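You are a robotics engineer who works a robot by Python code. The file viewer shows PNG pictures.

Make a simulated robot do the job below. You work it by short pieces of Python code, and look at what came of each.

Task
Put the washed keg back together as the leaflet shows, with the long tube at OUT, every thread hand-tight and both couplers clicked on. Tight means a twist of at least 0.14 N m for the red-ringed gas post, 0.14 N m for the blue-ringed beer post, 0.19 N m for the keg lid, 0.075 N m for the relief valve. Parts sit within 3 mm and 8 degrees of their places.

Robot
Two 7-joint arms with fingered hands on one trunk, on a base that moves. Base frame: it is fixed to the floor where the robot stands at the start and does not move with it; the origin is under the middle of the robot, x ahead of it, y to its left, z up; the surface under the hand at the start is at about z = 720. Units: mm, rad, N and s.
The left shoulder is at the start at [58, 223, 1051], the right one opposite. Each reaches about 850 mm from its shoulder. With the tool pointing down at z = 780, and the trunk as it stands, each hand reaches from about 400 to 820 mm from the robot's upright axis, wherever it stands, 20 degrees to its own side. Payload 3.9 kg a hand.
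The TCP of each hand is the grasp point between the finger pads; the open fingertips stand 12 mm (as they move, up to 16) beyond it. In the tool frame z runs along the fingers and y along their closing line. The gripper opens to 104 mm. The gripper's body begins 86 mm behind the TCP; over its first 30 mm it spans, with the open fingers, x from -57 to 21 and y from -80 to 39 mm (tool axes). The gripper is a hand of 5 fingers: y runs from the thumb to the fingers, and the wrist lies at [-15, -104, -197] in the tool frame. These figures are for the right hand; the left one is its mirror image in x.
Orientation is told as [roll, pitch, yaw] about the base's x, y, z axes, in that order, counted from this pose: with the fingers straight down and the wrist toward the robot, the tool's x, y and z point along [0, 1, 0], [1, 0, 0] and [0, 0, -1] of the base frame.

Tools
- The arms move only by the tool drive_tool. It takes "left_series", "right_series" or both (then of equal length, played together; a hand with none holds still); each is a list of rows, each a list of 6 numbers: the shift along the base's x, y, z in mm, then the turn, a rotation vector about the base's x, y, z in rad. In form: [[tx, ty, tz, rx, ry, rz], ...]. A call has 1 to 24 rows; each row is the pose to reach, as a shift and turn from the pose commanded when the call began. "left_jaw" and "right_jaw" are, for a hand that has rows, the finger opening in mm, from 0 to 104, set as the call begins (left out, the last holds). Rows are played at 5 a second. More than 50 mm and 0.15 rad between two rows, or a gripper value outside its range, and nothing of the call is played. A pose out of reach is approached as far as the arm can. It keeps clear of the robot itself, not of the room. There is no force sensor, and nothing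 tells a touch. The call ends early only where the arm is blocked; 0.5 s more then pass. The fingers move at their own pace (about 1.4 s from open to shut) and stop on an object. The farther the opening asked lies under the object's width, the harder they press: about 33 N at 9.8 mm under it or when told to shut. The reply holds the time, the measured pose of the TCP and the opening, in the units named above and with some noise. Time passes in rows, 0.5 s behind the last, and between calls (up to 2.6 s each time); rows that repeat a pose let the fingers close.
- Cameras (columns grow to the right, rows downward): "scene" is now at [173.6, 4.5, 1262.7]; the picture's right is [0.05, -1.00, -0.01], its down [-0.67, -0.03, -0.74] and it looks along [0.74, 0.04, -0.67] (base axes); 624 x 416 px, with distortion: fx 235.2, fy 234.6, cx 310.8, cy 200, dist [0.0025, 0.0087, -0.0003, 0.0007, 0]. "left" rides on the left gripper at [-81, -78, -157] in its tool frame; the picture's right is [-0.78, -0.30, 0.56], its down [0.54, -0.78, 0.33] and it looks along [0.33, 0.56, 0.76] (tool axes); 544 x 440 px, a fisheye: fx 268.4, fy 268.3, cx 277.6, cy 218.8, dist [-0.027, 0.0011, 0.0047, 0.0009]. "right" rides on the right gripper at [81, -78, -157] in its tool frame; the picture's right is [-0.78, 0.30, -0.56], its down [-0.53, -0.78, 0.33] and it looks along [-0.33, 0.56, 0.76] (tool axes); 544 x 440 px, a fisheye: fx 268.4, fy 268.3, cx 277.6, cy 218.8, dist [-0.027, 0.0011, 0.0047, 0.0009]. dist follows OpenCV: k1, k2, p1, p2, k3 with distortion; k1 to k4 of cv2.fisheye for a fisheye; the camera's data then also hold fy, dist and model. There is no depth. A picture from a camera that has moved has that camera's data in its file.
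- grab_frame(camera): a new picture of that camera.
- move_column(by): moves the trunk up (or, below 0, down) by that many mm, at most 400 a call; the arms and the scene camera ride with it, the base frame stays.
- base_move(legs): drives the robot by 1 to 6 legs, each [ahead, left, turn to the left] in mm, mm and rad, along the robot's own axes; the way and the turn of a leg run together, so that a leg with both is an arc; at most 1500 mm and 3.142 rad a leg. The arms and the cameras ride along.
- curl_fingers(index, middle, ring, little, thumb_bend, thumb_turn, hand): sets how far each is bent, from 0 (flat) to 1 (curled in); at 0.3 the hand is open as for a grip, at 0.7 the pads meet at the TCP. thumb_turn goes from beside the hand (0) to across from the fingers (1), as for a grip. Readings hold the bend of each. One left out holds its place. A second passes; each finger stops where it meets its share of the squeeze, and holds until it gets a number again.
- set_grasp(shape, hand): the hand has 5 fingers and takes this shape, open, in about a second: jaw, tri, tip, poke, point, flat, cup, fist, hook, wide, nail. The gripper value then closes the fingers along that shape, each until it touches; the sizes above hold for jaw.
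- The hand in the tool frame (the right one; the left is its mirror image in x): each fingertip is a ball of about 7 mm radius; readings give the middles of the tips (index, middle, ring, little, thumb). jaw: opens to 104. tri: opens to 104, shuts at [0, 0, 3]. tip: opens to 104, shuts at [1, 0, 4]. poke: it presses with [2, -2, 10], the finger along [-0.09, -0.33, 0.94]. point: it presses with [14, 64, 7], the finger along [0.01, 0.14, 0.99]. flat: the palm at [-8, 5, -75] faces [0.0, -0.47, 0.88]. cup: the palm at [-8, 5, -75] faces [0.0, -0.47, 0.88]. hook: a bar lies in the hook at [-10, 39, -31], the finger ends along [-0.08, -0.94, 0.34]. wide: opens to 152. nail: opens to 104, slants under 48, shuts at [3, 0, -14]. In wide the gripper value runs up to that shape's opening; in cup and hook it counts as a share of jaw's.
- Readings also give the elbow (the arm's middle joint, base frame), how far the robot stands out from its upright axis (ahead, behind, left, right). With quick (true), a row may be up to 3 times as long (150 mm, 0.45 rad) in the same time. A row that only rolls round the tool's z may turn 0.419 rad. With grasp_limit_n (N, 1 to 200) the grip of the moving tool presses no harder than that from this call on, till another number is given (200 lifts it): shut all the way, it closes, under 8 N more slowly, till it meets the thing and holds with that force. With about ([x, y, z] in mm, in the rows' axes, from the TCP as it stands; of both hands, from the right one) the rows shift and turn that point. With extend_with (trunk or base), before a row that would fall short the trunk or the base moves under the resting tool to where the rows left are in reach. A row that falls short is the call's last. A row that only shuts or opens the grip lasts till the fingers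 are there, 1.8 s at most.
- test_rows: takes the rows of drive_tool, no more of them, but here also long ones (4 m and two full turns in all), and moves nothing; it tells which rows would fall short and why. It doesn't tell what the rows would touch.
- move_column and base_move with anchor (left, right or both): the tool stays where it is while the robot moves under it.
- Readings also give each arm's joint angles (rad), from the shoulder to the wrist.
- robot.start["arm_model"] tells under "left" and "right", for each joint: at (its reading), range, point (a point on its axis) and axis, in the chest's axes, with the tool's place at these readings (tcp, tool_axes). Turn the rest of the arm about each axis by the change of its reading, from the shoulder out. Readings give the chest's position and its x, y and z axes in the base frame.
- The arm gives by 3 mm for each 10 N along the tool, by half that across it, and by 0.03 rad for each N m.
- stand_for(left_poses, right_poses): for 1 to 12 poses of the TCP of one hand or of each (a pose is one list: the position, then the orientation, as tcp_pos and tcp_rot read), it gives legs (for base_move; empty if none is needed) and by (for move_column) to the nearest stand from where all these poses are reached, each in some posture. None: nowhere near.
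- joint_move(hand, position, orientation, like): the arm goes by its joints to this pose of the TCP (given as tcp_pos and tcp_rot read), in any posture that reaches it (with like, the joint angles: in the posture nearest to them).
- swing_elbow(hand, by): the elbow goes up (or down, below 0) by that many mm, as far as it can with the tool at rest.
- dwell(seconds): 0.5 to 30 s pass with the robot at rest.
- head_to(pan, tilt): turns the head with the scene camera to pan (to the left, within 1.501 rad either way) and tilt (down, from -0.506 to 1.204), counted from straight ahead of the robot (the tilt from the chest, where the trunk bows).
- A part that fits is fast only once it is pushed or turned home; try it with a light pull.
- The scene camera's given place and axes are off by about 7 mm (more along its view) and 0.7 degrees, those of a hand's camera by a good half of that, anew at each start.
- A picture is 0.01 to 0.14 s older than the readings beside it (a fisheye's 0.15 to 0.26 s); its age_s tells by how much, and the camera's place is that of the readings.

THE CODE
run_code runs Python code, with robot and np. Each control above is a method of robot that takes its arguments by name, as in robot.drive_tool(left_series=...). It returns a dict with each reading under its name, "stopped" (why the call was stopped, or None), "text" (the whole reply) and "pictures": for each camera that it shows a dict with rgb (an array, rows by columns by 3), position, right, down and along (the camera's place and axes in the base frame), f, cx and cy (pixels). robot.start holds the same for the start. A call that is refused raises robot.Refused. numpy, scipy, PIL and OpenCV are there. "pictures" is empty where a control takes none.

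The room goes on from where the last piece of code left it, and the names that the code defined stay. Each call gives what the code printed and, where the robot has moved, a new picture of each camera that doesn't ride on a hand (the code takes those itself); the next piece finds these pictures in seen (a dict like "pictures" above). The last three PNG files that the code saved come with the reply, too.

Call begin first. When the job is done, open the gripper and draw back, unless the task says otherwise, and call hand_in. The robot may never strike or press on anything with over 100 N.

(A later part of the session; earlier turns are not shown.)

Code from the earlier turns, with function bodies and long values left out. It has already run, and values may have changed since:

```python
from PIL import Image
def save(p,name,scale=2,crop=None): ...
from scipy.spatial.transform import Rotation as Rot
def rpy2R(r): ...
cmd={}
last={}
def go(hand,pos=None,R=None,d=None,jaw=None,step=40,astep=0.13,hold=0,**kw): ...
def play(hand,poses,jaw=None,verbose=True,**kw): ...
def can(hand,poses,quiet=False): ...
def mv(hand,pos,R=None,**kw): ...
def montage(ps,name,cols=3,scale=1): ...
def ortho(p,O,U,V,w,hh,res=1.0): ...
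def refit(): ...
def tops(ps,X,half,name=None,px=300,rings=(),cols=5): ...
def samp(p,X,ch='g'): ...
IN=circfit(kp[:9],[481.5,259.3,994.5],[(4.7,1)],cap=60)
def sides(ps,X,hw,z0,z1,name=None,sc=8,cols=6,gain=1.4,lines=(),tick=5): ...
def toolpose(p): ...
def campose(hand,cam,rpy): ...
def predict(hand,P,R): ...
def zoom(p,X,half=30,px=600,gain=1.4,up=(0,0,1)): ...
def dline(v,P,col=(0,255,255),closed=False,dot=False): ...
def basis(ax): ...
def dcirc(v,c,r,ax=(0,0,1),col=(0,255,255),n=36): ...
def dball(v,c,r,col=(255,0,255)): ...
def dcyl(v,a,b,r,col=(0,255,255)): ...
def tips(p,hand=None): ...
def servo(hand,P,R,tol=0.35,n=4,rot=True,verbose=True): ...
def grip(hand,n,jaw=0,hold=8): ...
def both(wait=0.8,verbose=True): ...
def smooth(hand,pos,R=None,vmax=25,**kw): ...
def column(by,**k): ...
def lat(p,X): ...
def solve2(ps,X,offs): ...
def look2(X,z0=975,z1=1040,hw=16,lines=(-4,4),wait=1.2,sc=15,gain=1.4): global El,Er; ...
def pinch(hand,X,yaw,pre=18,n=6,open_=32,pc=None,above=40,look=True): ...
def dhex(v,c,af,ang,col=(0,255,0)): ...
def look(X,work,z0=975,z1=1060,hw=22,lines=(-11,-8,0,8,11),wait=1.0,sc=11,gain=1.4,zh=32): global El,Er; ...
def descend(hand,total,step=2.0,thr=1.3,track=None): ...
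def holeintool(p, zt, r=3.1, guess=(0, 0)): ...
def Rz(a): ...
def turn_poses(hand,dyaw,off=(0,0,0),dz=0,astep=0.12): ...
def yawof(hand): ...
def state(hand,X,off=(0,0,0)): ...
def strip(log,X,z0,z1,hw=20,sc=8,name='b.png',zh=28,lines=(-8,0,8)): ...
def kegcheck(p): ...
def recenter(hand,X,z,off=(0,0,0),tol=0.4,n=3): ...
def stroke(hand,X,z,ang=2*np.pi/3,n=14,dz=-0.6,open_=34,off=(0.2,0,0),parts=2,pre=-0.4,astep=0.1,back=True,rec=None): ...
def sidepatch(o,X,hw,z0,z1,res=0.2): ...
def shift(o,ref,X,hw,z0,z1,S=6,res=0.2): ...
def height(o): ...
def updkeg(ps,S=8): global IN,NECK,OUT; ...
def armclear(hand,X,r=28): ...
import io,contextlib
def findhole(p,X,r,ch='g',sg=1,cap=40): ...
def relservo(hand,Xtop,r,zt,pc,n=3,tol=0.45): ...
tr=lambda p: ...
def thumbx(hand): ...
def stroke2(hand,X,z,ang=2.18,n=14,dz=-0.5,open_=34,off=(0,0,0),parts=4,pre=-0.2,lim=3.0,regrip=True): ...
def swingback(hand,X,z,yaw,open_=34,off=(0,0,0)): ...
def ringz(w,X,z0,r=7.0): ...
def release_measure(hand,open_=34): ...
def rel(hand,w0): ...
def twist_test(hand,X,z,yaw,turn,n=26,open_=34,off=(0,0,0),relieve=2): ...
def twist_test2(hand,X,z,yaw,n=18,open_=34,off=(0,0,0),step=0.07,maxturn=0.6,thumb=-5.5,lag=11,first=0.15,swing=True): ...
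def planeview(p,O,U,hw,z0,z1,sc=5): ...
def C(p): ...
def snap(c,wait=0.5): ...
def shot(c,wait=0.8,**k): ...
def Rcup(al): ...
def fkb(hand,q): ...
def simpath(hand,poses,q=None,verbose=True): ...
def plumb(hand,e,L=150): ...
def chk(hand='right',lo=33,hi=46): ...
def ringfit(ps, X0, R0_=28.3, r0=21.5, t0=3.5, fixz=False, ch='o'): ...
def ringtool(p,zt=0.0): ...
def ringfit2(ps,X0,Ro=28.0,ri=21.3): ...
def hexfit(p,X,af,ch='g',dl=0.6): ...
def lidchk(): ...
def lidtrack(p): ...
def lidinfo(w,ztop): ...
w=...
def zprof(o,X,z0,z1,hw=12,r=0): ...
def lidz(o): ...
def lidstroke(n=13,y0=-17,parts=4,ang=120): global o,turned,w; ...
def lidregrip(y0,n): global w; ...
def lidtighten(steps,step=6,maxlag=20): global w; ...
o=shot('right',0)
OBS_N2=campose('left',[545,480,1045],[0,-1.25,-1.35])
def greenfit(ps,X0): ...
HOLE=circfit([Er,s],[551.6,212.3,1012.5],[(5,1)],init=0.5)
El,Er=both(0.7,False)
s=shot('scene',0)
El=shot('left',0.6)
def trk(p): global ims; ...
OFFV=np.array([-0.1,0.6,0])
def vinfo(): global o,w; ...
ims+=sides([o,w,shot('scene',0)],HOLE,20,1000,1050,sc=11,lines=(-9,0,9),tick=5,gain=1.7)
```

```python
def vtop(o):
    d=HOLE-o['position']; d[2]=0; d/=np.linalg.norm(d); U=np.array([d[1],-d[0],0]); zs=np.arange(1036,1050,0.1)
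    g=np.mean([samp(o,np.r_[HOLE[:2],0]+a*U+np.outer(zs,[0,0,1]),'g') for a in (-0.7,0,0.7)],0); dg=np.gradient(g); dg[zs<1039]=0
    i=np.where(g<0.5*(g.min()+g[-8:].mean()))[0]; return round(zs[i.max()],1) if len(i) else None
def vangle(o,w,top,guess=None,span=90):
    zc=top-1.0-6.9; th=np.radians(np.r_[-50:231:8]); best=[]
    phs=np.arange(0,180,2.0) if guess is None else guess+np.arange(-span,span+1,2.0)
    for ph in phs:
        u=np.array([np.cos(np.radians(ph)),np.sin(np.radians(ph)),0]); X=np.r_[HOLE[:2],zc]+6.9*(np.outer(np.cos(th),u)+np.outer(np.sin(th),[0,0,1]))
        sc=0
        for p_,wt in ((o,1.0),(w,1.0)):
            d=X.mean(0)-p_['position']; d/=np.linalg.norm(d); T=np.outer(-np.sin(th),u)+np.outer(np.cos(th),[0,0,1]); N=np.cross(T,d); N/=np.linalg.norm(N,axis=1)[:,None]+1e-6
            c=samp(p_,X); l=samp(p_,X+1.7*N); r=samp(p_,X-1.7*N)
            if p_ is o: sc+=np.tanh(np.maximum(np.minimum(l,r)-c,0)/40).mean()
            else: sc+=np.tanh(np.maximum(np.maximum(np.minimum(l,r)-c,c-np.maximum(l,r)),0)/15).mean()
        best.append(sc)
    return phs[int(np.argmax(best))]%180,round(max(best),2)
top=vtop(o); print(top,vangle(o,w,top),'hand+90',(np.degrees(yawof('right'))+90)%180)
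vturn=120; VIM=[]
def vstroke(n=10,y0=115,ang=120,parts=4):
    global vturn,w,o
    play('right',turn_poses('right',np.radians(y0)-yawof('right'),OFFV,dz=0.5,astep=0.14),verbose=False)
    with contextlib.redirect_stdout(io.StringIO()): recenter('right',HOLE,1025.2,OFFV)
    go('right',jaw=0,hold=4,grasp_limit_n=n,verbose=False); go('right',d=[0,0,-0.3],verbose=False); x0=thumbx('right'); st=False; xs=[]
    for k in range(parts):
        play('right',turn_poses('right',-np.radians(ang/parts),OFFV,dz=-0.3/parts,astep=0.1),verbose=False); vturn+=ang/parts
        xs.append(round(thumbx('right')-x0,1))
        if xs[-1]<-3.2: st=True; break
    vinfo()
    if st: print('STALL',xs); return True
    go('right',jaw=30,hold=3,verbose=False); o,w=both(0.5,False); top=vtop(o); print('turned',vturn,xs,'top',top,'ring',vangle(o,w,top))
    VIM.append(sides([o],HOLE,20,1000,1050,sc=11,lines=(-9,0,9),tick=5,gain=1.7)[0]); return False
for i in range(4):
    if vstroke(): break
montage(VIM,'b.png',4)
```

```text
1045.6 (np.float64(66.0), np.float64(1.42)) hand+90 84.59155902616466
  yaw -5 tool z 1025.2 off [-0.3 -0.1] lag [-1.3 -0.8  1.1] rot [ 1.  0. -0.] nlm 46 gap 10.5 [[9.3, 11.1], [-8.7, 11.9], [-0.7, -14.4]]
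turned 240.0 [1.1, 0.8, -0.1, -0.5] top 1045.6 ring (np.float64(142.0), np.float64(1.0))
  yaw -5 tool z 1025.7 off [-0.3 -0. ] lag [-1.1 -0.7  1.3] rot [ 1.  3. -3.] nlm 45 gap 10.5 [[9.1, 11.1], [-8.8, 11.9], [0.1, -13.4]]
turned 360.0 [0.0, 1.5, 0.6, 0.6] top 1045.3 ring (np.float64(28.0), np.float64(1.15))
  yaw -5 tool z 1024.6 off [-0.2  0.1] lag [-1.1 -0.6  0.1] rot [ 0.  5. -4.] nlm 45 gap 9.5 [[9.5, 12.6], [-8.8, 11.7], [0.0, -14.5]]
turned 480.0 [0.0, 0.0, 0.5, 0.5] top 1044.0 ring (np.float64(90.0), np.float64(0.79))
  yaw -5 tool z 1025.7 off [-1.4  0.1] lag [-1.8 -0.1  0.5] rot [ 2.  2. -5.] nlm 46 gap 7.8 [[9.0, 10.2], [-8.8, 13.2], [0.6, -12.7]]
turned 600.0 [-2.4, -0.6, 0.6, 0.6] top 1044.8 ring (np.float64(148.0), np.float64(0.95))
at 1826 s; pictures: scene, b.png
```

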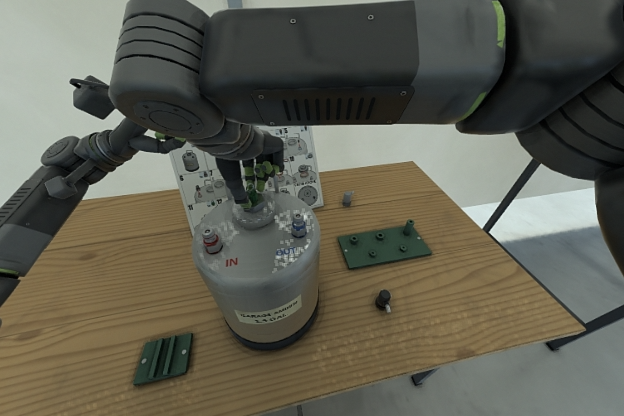

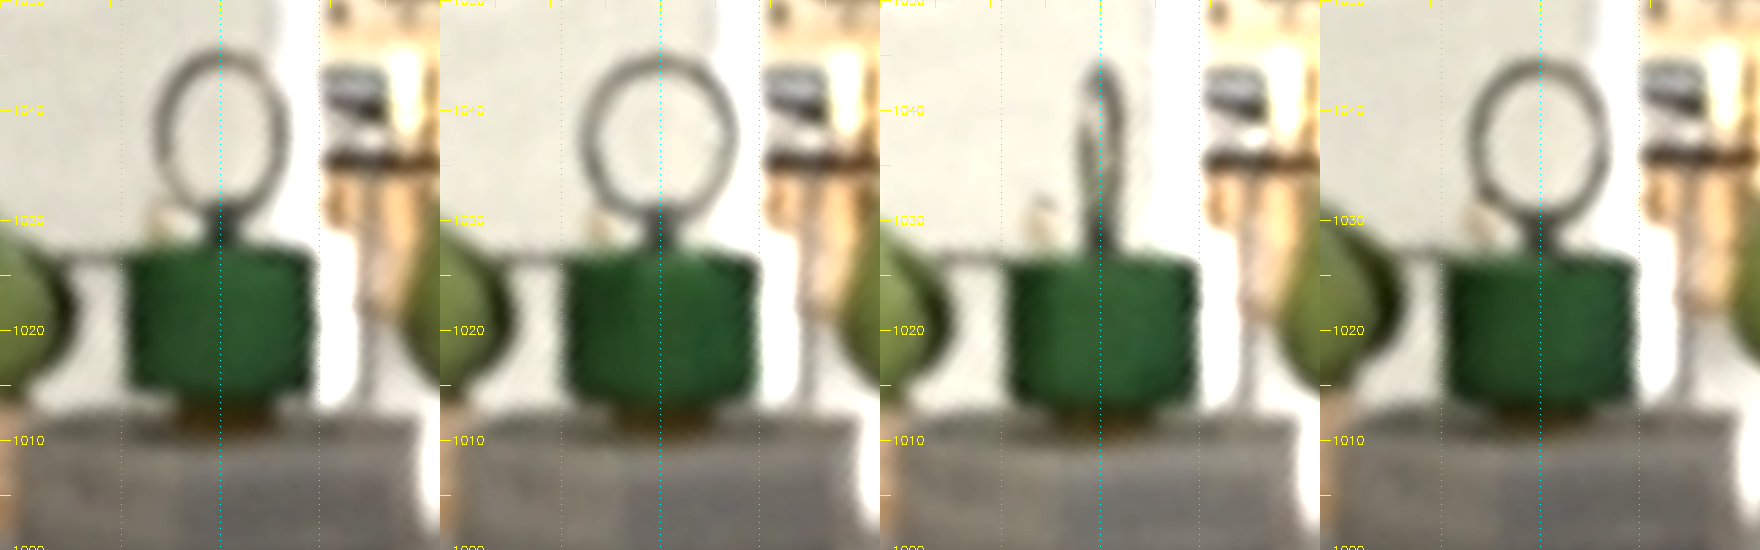

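```python
VIM=[]; prev=148
for i in range(8):
    if vstroke(parts=6): break
    ang=vangle(o,w,vtop(o))[0]; adv=(prev-ang)%180; prev=ang; print('   advanced',adv)
    if not 92<adv<145: break
montage(VIM,'b.png',4); print(kegcheck(w))
```

```text
yaw -5 tool z 1025.5 off [-0.3  0.2] lag [-0.9 -0.4  0.4] rot [-0.  3. -3.] nlm 45 gap 10.9 [[8.9, 10.5], [-8.9, 12.2], [0.0, -14.7]]
turned 720.0 [0.0, 0.0, 0.0, 0.0, 0.0, -0.2] top 1044.5 ring (np.float64(26.0), np.float64(0.98))
   advanced 122.0
  yaw -5 tool z 1025.0 off [-0.4 -0.1] lag [-1.2 -0.   1. ] rot [ 0. -3. -2.] nlm 45 gap 12.4 [[8.3, 11.4], [-9.7, 12.4], [-0.3, -14.7]]
turned 840.0 [-2.0, -1.3, -0.7, 0.1, 0.1, 0.1] top 1043.0 ring (np.float64(94.0), np.float64(1.3))
   advanced 112.0
  yaw -5 tool z 1025.2 off [0.1 0.2] lag [-0.7  0.4  1.3] rot [ 0.  3. -0.] nlm 45 gap 12.5 [[9.3, 11.5], [-9.7, 11.7], [0.0, -14.0]]
turned 960.0 [0.0, 0.0, 0.0, 0.0, 0.0, 0.0] top 1043.7 ring (np.float64(154.0), np.float64(0.79))
   advanced 120.0
  yaw -5 tool z 1025.2 off [-0.1  0.2] lag [-0.9 -0.2  1.3] rot [ 0.  3. -5.] nlm 45 gap 11.2 [[8.9, 11.1], [-8.3, 11.3], [-1.0, -14.4]]
turned 1080.0 [-0.7, -1.4, -1.4, -1.4, -1.3, -1.3] top 1043.2 ring (np.float64(56.0), np.float64(1.43))
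   advanced 98.0
  yaw -5 tool z 1026.0 off [-0.6  3.9] lag [-1.2  3.7  2.2] rot [ 3. -3.  4.] nlm 46 gap 9.0 [[8.2, 6.0], [-8.4, 13.8], [0.5, -12.4]]
turned 1200.0 [-0.6, -2.0, -0.7, 0.4, -2.9, 1.0] top 1043.4 ring (np.float64(14.0), np.float64(1.0))
   advanced 42.0
[[-0.3, 0.4], [-0.5, 0.1]]
at 1921 s; pictures: scene, b.png
```

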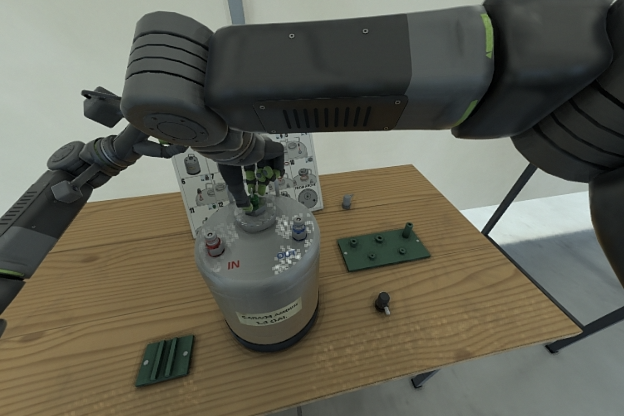

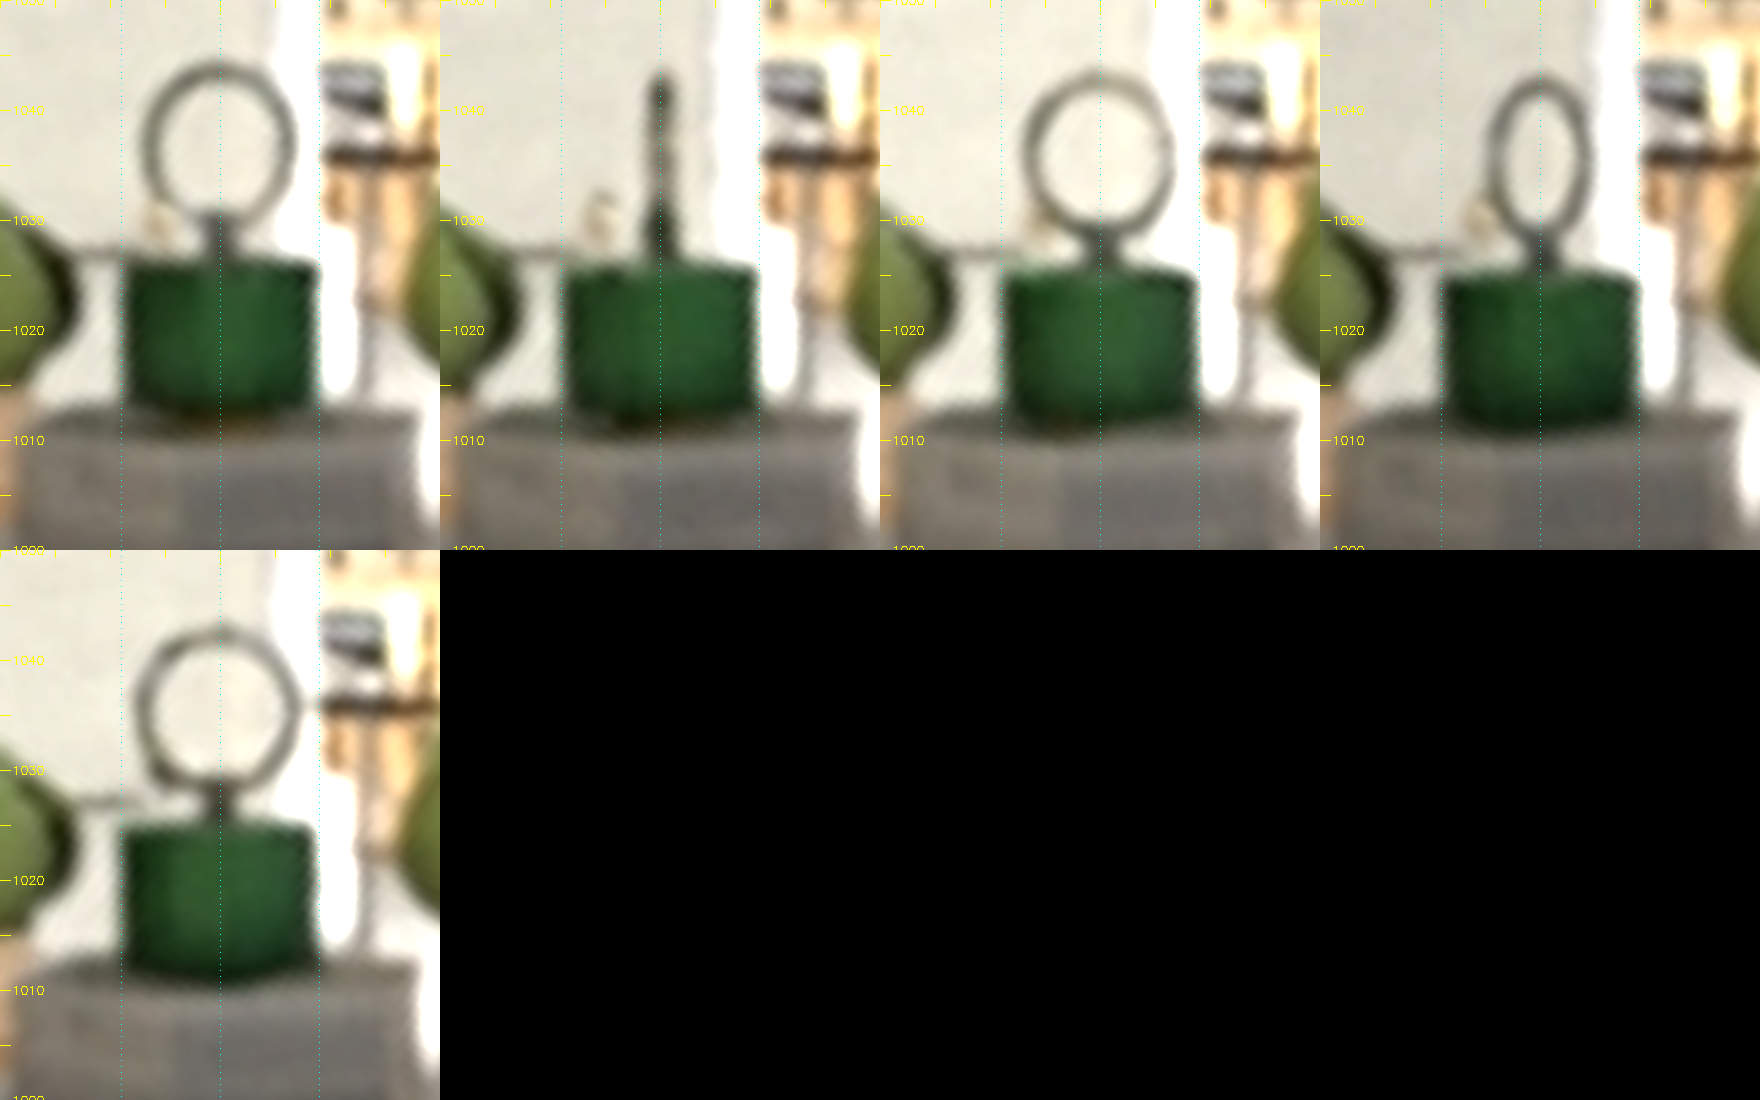

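```python
def vtest(y0=95,n=14,tot=30,step=7.5):
    global w,o
    play('right',turn_poses('right',np.radians(y0)-yawof('right'),OFFV,dz=0.3,astep=0.14),verbose=False)
    with contextlib.redirect_stdout(io.StringIO()): recenter('right',HOLE,1024.6,OFFV)
    vinfo(); b0=toolpose(w)[0]-cmd['right'][0]
    go('right',jaw=0,hold=4,grasp_limit_n=n,verbose=False); vinfo()
    for k in range(int(round(tot/step))):
        play('right',turn_poses('right',-np.radians(step),OFFV,astep=0.05),verbose=False); vinfo()
        d=toolpose(w)[0]-cmd['right'][0]-b0
        if np.linalg.norm(d[:2])>1.0: go('right',d=np.r_[d[:2]*0.8,0],verbose=False); print('    eased',d)
    vinfo()
    a,b=release_measure('right',30)
    Ra=toolpose(a)[1];Rb=toolpose(b)[1]; rv=Rot.from_matrix(Rb.T@Ra).as_rotvec()*1000; print('in tool axes',rv,'pos',(toolpose(a)[0]-toolpose(b)[0])@Rb,'side-load corrected twist',round((-rv[2]-0.53*rv[1])/30,3))
    o,w=both(0.5,False); print('ring',vangle(o,w,1043.3),vtop(o),kegcheck(w))
vtest()
```

```text
yaw 95 tool z 1024.9 off [-0.1 -0.1] lag [-1.2  0.4  1.5] rot [ 3.  3. -1.] nlm 21 gap 30.9 [[9.3, 23.0], [-9.0, 21.8], [0.2, -23.0]]
  yaw 95 tool z 1024.8 off [-0.5  0.3] lag [-1.6  0.9  1.4] rot [ 4.  4. -0.] nlm 21 gap 11.1 [[10.2, 10.5], [-10.2, 11.8], [0.5, -13.9]]
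  yaw 88 tool z 1024.6 off [-0.4  0. ] lag [-1.5  0.6  1.2] rot [6. 3. 4.] nlm 18 gap 11.1 [[10.2, 10.5], [-9.8, 12.2], [0.7, -13.2]]
  yaw 80 tool z 1024.9 off [-0.7  0.3] lag [-1.8  0.9  1.4] rot [ 6. -1.  2.] nlm 15 gap 10.7 [[8.8, 9.2], [-7.8, 11.7], [-0.6, -13.8]]
  yaw 73 tool z 1024.4 off [-0.6  0.4] lag [-1.7  1.   1. ] rot [8. 4. 5.] nlm 13 gap 11.3 [[9.4, 7.8], [-8.3, 12.4], [-1.5, -13.4]]
  yaw 65 tool z 1024.3 off [-0.9  0.2] lag [-2.   0.7  0.9] rot [6. 3. 5.] nlm 16 gap 11.2 [[9.4, 7.8], [-10.1, 11.1], [-2.7, -13.3]]
  yaw 65 tool z 1024.3 off [-0.8  0.1] lag [-1.9  0.7  0.9] rot [6. 3. 5.] nlm 16 gap 11.2 [[9.4, 7.8], [-10.1, 11.1], [-2.7, -13.3]]
spring-back pos [-0.74  0.66 -0.21] rot mrad [0.31 1.57 6.63] => twist N m 0.221 repeat [-0.02  0.08  0.08]
in tool axes [ 0.41  1.59 -6.62] pos [0.95 0.29 0.22] side-load corrected twist 0.193
ring (np.float64(14.0), np.float64(0.49)) 1038.4 [[0.9, -0.0], [0.6, 0.1]]
at 1940 s; pictures: scene
```

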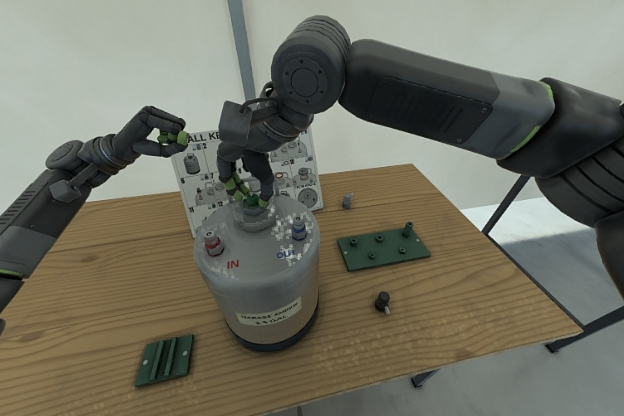

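```python
go('right',jaw=44,hold=2,verbose=False)
smooth('right',cmd['right'][0]+[0,0,60],vmax=15)
mv('right',[600,20,1085],[0,0,1.0],step=30)
mv('right',[760,-20,930],[0,0,0.9],step=30)
a=shot('right',verbose=True); save(a,'a.png',2)
GC=np.array([870,7,745.])
for y in (-0.4,0,0.4,0.8,1.2,1.6,2.0):
    print(y,can('right',[([850,0,850],[0,0,y]),([870,7,755],[0,0,y])],quiet=True),can('right',[([600,20,1085],[0,0,1.0]),([IN[0],IN[1],1085],[0,0,y]),([IN[0],IN[1],1020],[0,0,y])],quiet=True))
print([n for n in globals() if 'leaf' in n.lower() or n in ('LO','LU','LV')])
```

```text
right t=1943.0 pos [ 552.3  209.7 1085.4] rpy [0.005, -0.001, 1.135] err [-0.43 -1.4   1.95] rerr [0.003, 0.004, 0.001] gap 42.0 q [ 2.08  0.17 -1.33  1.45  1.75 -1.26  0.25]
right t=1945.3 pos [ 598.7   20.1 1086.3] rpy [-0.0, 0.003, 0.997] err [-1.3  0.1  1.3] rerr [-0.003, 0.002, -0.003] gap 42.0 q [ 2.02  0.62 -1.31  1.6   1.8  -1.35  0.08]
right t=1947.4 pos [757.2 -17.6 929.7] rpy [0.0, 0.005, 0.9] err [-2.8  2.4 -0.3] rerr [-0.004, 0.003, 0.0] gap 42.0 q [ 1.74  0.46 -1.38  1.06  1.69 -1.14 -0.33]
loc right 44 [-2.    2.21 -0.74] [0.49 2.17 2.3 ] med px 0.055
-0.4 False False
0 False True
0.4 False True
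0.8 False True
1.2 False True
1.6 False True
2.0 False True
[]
at 1948 s; pictures: scene, a.png
```

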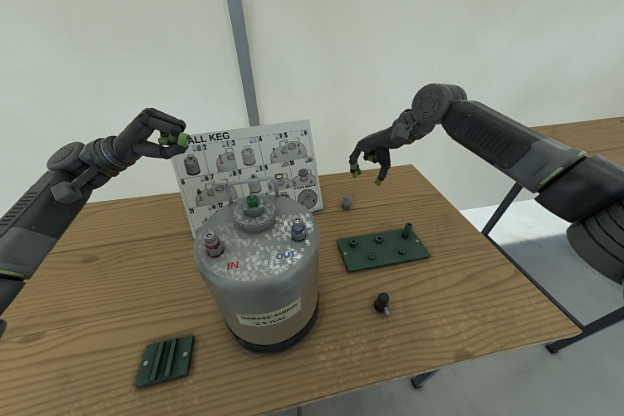

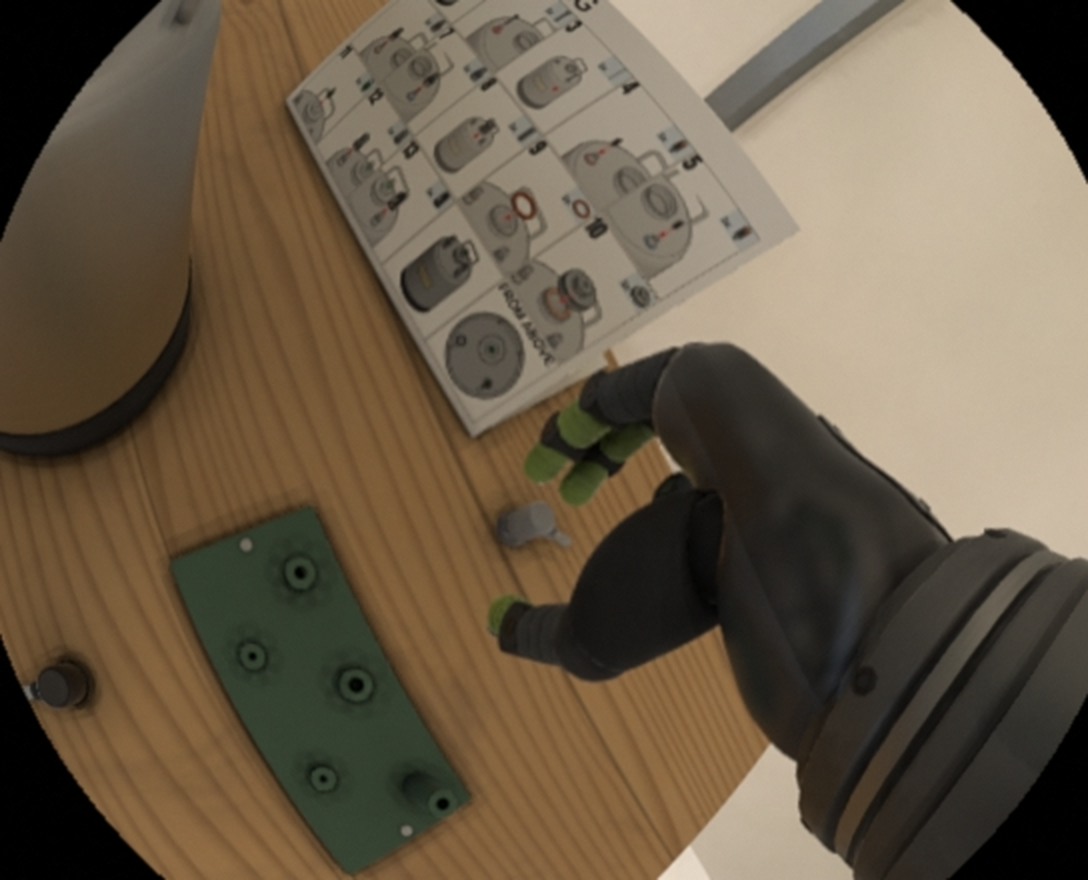

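```python
for y in (0.0,0.4,1.0): can('right',[([850,0,850],[0,0,y]),([870,7,755],[0,0,y])])
r=robot.stand_for(right_poses=[[870,7,755,0,0,0.4],[870,7,840,0,0,0.4]]); print(r['text'][:300])
O=np.array([822,517,1001.]); U=np.array([986,145,995.])-O; Wd=np.linalg.norm(U); U/=Wd; Vd=np.array([701,475,722.])-O; Vd-=U*(Vd@U); Hh=np.linalg.norm(Vd); Vd/=Hh
im=ortho(a,O+Vd*Hh*0.66+U*Wd*0.18,U,Vd,Wd*0.85,Hh*0.37,0.19); Image.fromarray(np.clip(im*1.4,0,255).astype(np.uint8)).save('b.png')
s=shot('scene',0)
montage([zoom(a,GC,45,600),zoom(s,GC,45,600)],'a.png',2)
```

```text
right hand would fall short: row 2 (row 2: the arm is stretched; short by 31.0 mm and 0.0 rad; the last pose is in reach with the trunk moved by -100.0 mm; with extend_with the robot looks for a place from which the rows are in reach)
right hand would fall short: row 2 (row 2: the arm is stretched; short by 58.0 mm and 0.0 rad; the last pose is in reach with the trunk moved by -150.0 mm; with extend_with the robot looks for a place from which the rows are in reach)
right hand would fall short: row 1, 2 (row 1: the arm is stretched; short by 38.0 mm and 0.035 rad; the last pose is in reach with the trunk moved by -150.0 mm; with extend_with the robot looks for a place from which the rows are in reach)
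legs: [[150.0, 0.0, 0.0]]
by: 0.0
at 1948 s; pictures: scene, b.png, a.png
```

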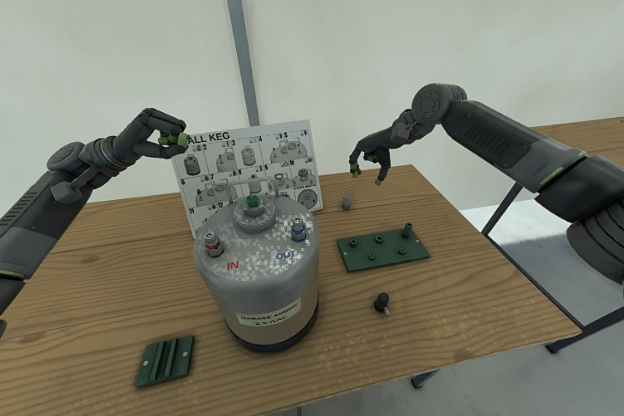

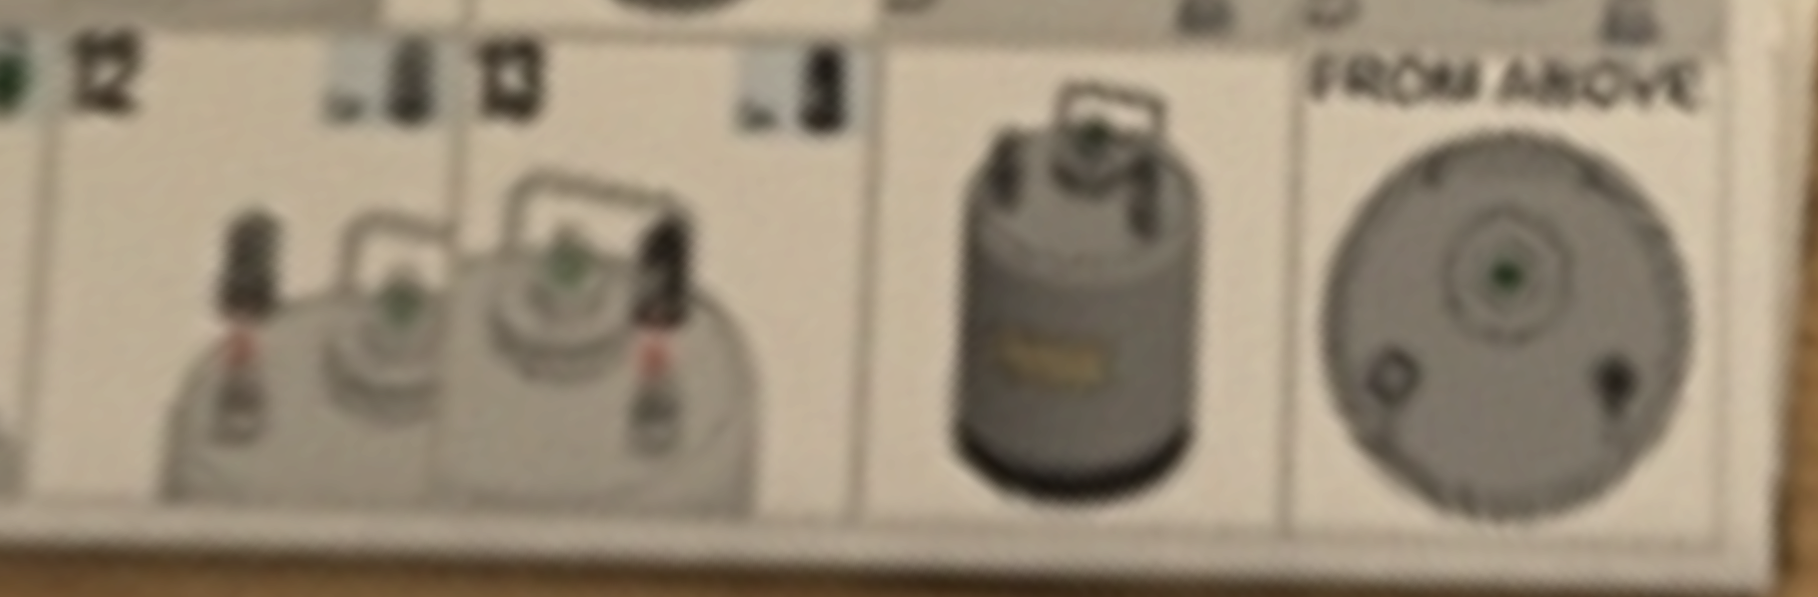

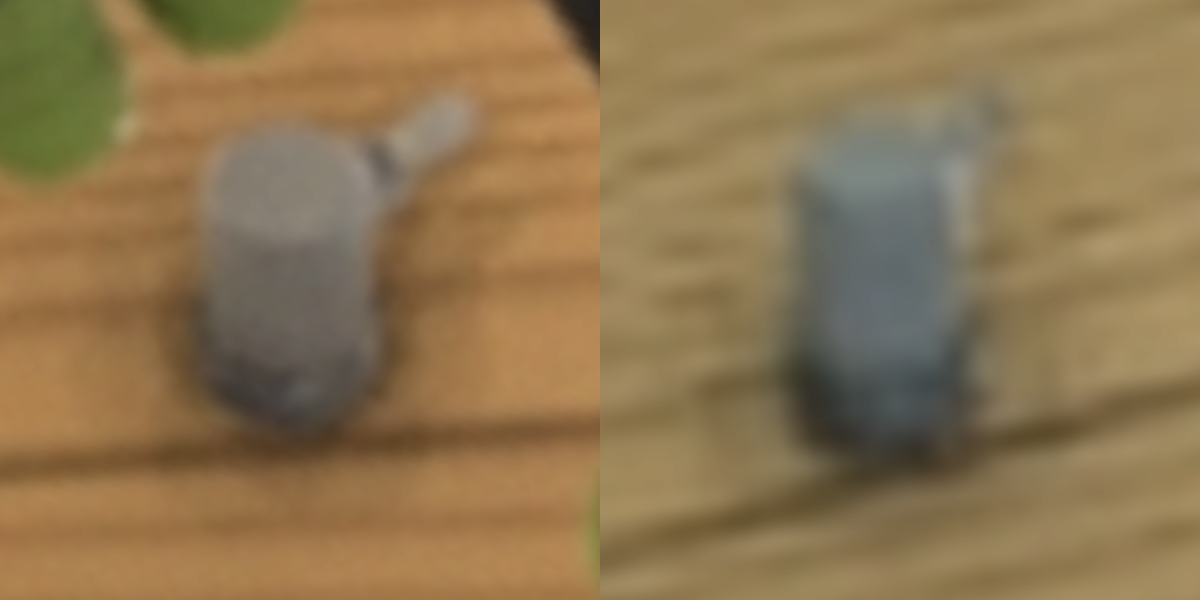

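```python
mv('left',[560,480,1090],OBS_N2[1],step=30,verbose=False)
mv('left',[520,540,1080],[0,0,-1.0],step=30)
mv('right',[720,-40,1020],[0,0,1.0],step=30)
column(-150)
for y in (0.8,1.1,1.4,1.7):
    print(y,can('right',[([860,0,830],[0,0,y]),([872,9,755],[0,0,y])]))
print(last['stands out'],last['right_elbow'],last['left_elbow'])
```

```text
left t=1953.0 pos [ 519.3  540.6 1081.5] rpy [0.0, 0.005, -1.002] err [-0.7  0.6  1.5] rerr [0.004, 0.003, -0.002] gap 0.0 q [ 1.53  1.23 -0.54  1.39  1.85 -1.94 -0.66]
right t=1954.3 pos [ 719.4  -39.7 1021.8] rpy [-0.003, -0.001, 0.992] err [-0.6  0.3  1.8] rerr [-0.001, -0.003, -0.008] gap 42.0 q [ 1.87  0.54 -1.32  1.14  1.78 -1.32 -0.36]
column None [] [184.2, 90.4, 898.1] [0.9063, -0.0004, -0.4227] [-40.0, 351.0]
left t=1957.6 pos [519.  540.5 929.6] rpy [-0.001, 0.002, -1.003] err [0. 0. 0.] rerr [0.0, 0.0, 0.0] gap 0.0 q [ 1.83  1.38 -0.45  1.54  2.02 -2.01 -0.54]
right t=1957.9 pos [718.2 -41.2 870.5] rpy [-0.004, 0.003, 0.999] err [0. 0. 0.] rerr [0.0, 0.0, 0.0] gap 42.0 q [ 1.88  0.51 -0.7   1.49  1.43 -1.72 -0.12]
0.8 True
1.1 True
right hand would fall short: row 1, 2 (row 1: the arm is stretched; short by 22.0 mm and 0.052 rad; no clear posture reaches the last pose from here; it does with the base 100.0 mm ahead and 0.0 to the left; it does with the tool turned by [0.297, -0.436, 0.0] rad about the base axes; with extend_with the robot looks for a place from which the rows are in reach)
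1.4 False
right hand would fall short: row 1, 2 (row 1: the arm is stretched; short by 42.0 mm and 0.192 rad; no clear posture reaches the last pose from here; it does with the base 200.0 mm ahead and 0.0 to the left; it does with the tool turned by [0.07, -0.524, 0.0] rad about the base axes; with extend_with the robot looks for a place from which the rows are in reach)
1.7 False
[693.0, 459.0, 610.0, 452.0] [510.9, -284.6, 860.3] [294.7, 632.8, 886.4]
at 1958 s; pictures: scene
```

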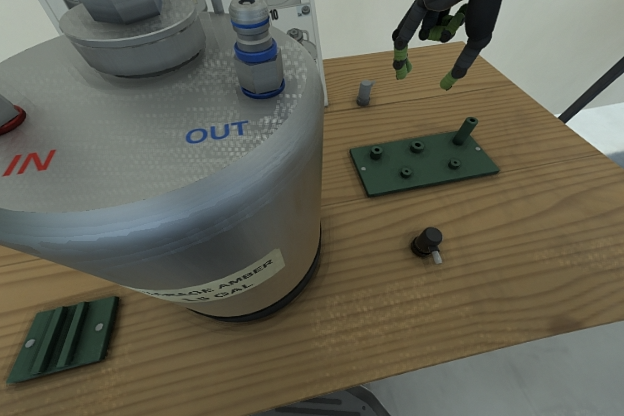

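```python
s=shot('scene',0,verbose=True); print(s['position'])
mv('right',[866,5,815],[0,0,1.0],step=25,jaw=50)
a=shot('right',verbose=True); s=shot('scene',0,verbose=True); print(s['position'])
GC=np.array([871,9,768.])
sides([a,s],GC,35,700,800,'b.png',sc=8,cols=2,lines=(-12.5,0,12.5),tick=5)
tops([a],GC,45,'a.png',px=800,rings=(12.5,),cols=1)
```

```text
loc scene 11 [-0.77  2.36 -3.35] [-3.56 -5.69  4.37] med px 0.265
[ 388.61   97.43 1052.45]
right t=1960.5 pos [866.7   7.8 816.7] rpy [0.005, -0.003, 0.999] err [0.7 2.8 1.7] rerr [0.005, 0.003, -0.001] gap 48.1 q [ 2.04  0.12 -0.79  0.56  1.28 -1.47 -0.64]
loc right 16 [-3.14  1.97  1.36] [-0.1   1.32  1.3 ] med px 0.091
loc scene 11 [-0.83  2.38 -3.22] [-3.9  -5.42  4.54] med px 0.256
[ 389.05   97.96 1052.38]
at 1961 s; pictures: scene, b.png, a.png
```

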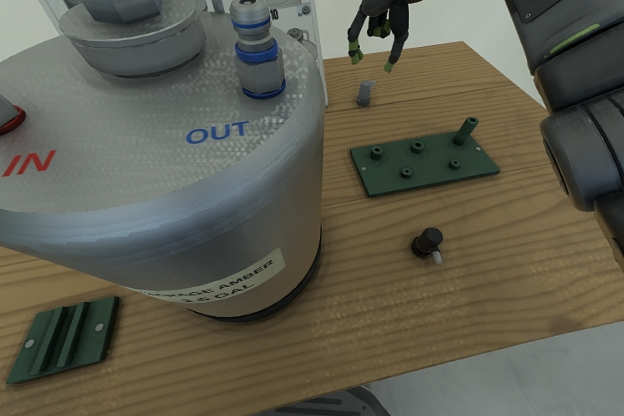

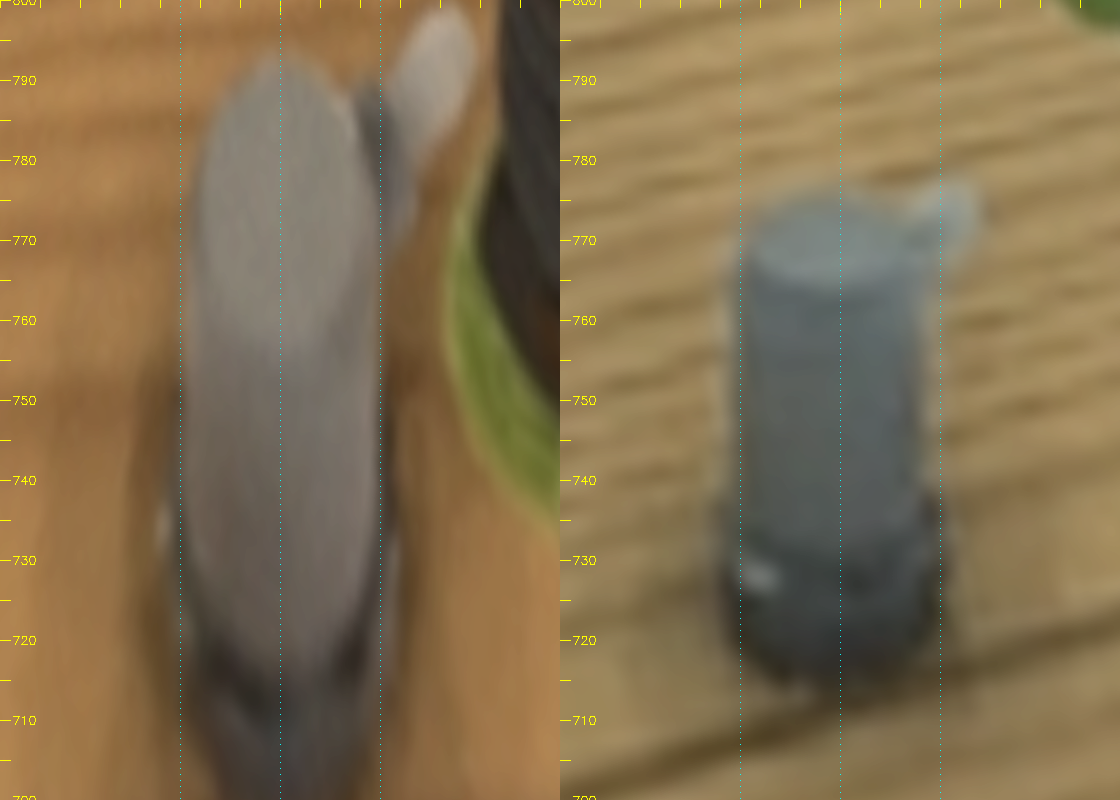

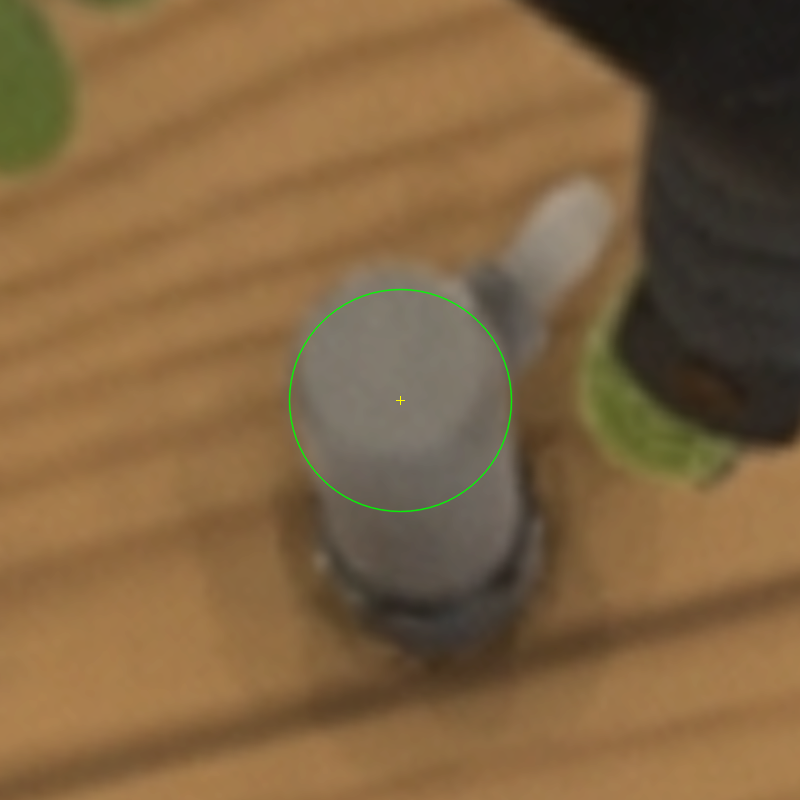

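```python
GC=np.array([874.9,9.9,767.5]); Rg=rpy2R([0,0,1.05]); pc=np.array([0.4,0.5,3.7]); Pg=np.r_[GC[:2],754]-Rg@pc
print(can('right',[(Pg+[0,0,30],Rg),(Pg,Rg)]))
mv('right',Pg+[0,0,32],Rg,step=15,jaw=44,verbose=False)
a=servo('right',Pg+[0,0,32],Rg,tol=0.6,n=2,rot=False)
go('right',d=[0,0,-32],step=7)
a=servo('right',Pg,Rg,tol=0.5,n=2,rot=False)
go('right',jaw=31,hold=2,verbose=False)
a=shot('right'); s=shot('scene',0); print(a['nlm'],tips(a)[[0,1,4]]-GC)
ims=[]
for p_ in (a,s):
    v=zoom(p_,GC-[0,0,18],42,700); dcyl(v,GC-[0,0,2],GC-[0,0,32],12.3); dcirc(v,np.r_[GC[:2],720.5],14.5,col=(255,255,0)); ims.append(v)
montage(ims,'a.png',2)
```

```text
True
servo 0 nlm 15 e [-0.79 -2.91 -0.71] er [-0.34 -8.65  3.65]
servo 1 nlm 19 e [0.08 0.27 0.02] er [-1.   -8.42  4.48]
right t=1965.6 pos [875.6   8.7 757.4] rpy [0.006, 0.001, 1.045] err [1.39 2.34 0.41] rerr [0.002, 0.006, -0.005] gap 43.3 q [ 1.96  0.1  -0.78  0.51  1.28 -1.4  -0.75]
servo 0 nlm 15 e [ 1.53  0.21 -0.24] er [-1.37 -8.77  3.7 ]
servo 1 nlm 15 e [-0.71  0.19 -0.02] er [-1.38 -8.06  4.19]
servo 2 nlm 0 e [-3.59  3.86  0.31] er [-2.32 -5.72  6.81]
0 [[  7.31  20.36 -14.66]
 [ 22.41   9.72 -14.57]
 [ -8.37 -24.66 -12.68]]
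at 1971 s; pictures: scene, a.png
```

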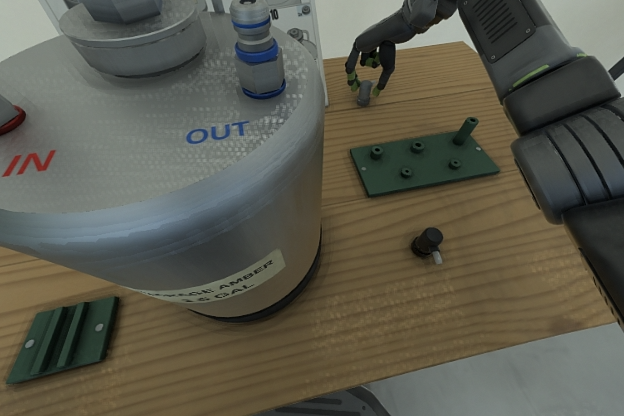

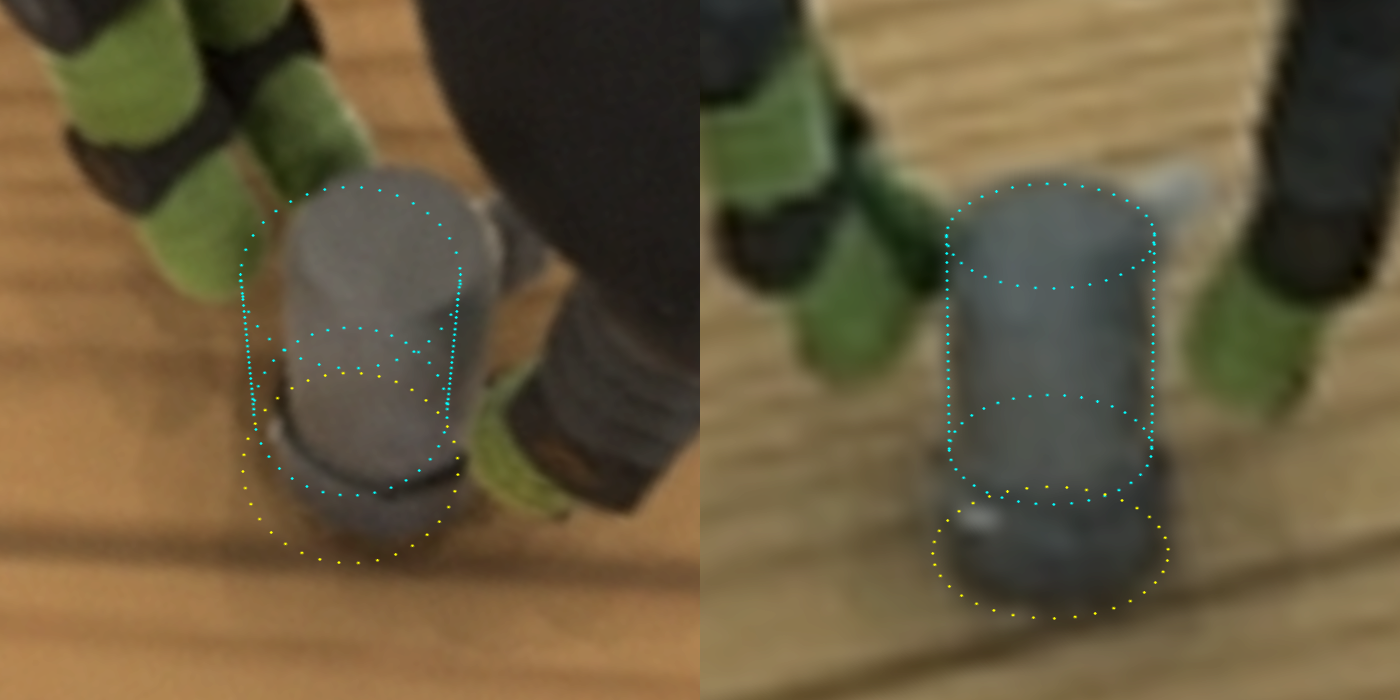

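```python
def cplview(p,top=-9.8,c=(0.4,0.5),px=600):
    P,R=toolpose(p); T=P+R@np.r_[c,top]; z=R[:,2]; v=zoom(p,T+z*18,42,px); dcyl(v,T+z*2,T+z*32,12.3); dcirc(v,T+z*47,14.5,z,col=(255,255,0)); return v
v0=cplview(a)
grip('right',12,hold=4)
a=shot('right',0.5)
go('right',d=[0,0,20],step=5)
b=shot('right',0.5); s=shot('scene',0); print(last['right_fingertips'])
montage([v0,cplview(a),cplview(b)],'a.png',3)
for y in (-0.3,-0.6,-0.9): print(y,can('right',[([800,-60,860],[0,0,0.8]),([620,-250,860],[0,0,y]),([620,-250,757],[0,0,y])]))
```

```text
gap 16.7 [[9.0, 15.2, 3.3], [-9.1, 17.2, 4.2], [-25.3, -5.9, -64.0], [-35.6, -6.4, -69.6], [0.5, -16.2, 3.6]] [0.64, 0.63, 1.0, 1.0, 0.64, 1.0]
right t=1974.6 pos [875.8   7.9 777.3] rpy [0.007, 0.002, 1.045] err [0.77 1.14 0.58] rerr [0.002, 0.007, -0.005] gap 17.8 q [ 2.01  0.08 -0.76  0.44  1.27 -1.42 -0.77]
[[7.5, 15.0, 4.0], [-9.1, 17.2, 4.2], [-24.6, -3.8, -66.4], [-37.4, -6.0, -71.6], [0.5, -16.2, 3.6]]
-0.3 True
-0.6 True
-0.9 True
at 1975 s; pictures: scene, a.png
```

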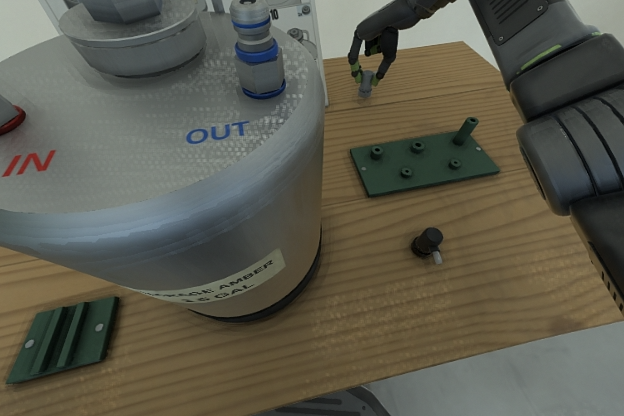

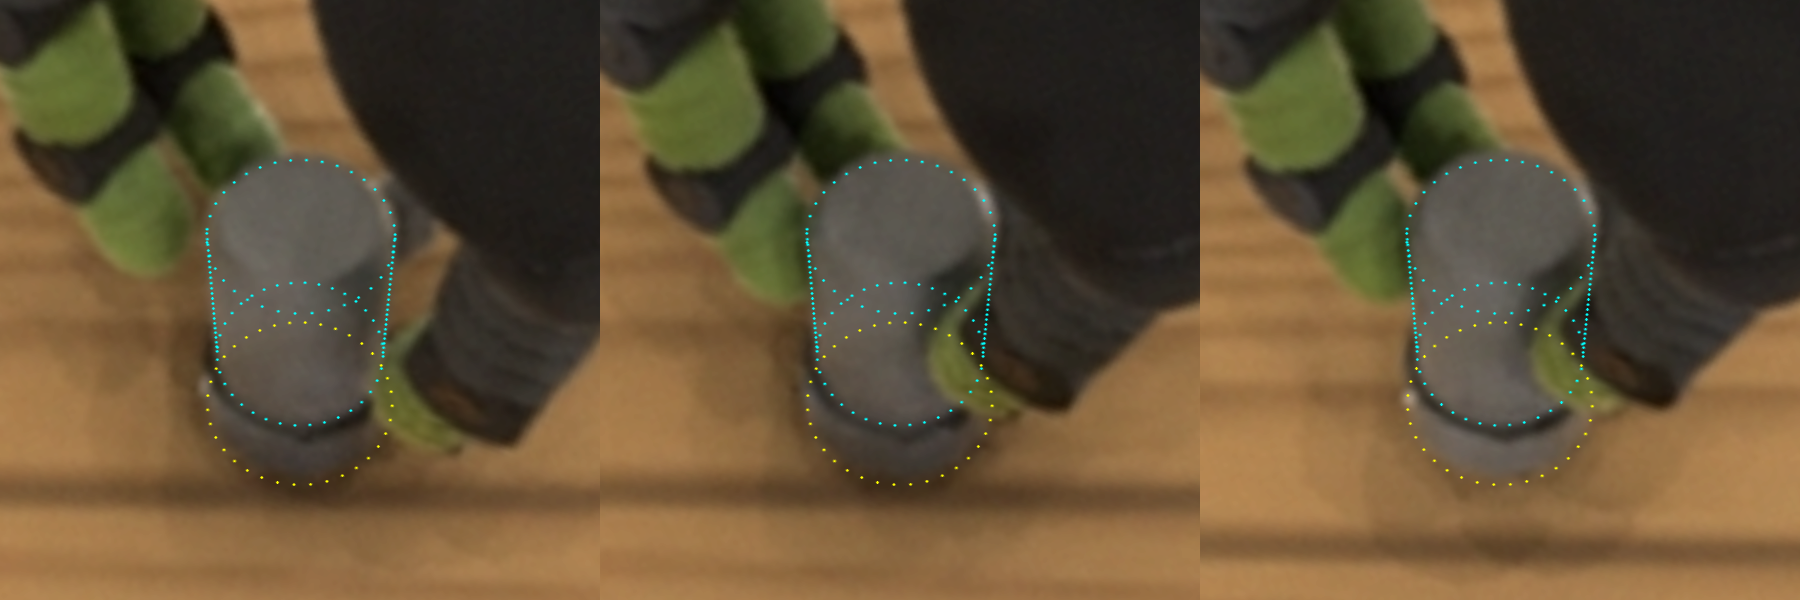

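```python
smooth('right',[860,0,850],vmax=15); chk('right',13,22)
smooth('right',[660,-220,850],[0,0,0.5],vmax=22); chk('right',13,22)
column(150); chk('right',13,22)
s=shot('scene',0.5,verbose=True); print(kegcheck(s))
for y in (-0.5,-0.7,-0.9): print(y,can('right',[([620,-250,860],[0,0,y]),([620,-250,757],[0,0,y])]))
print(can('right',[([620,-250,860],[0,0,1.95]),([620,-250,757],[0,0,1.95])]))
```

```text
right t=1977.2 pos [861.4   1.8 851.2] rpy [0.005, 0.002, 1.047] err [1.4 1.8 1.2] rerr [0.001, 0.005, -0.003] gap 17.8 q [ 2.13  0.08 -0.74  0.42  1.27 -1.53 -0.73]
   17.8 [[7.5, 15.0, 4.0], [-9.1, 17.2, 4.2], [0.5, -16.2, 3.6]]
right t=1982.8 pos [ 660. -218.  851.] rpy [0.0, -0.001, 0.5] err [0. 2. 1.] rerr [0.0, -0.001, 0.0] gap 17.3 q [ 1.66  1.01 -0.51  1.82  1.44 -1.71  0.15]
   17.3 [[8.9, 15.8, 4.2], [-9.1, 17.2, 4.2], [0.5, -16.2, 3.6]]
column None [] [106.1, 90.5, 1070.2] [0.9885, -0.0001, -0.1511] [-190.0, 201.0]
left t=1985.5 pos [ 520.   540.3 1079.2] rpy [0.004, -0.004, -1.005] err [0. 0. 0.] rerr [0.0, 0.0, 0.0] gap 0.0 q [ 1.46  1.17 -0.38  1.39  1.78 -2.01 -0.65]
right t=1986.0 pos [ 661.9 -218.2 1001.1] rpy [0.003, -0.005, 0.5] err [0. 0. 0.] rerr [0.0, 0.0, 0.0] gap 17.3 q [ 1.35  0.83 -0.52  1.56  1.25 -1.66 -0.02]
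   17.3 [[8.9, 15.8, 4.2], [-9.1, 17.2, 4.2], [0.5, -16.2, 3.6]]
loc scene 49 [ 0.97  2.02 -3.4 ] [-3.78 -5.11  2.76] med px 0.08
[[0.6, -0.3], [0.4, -0.2]]
-0.5 True
-0.7 True
-0.9 True
True
at 1986 s; pictures: scene
```

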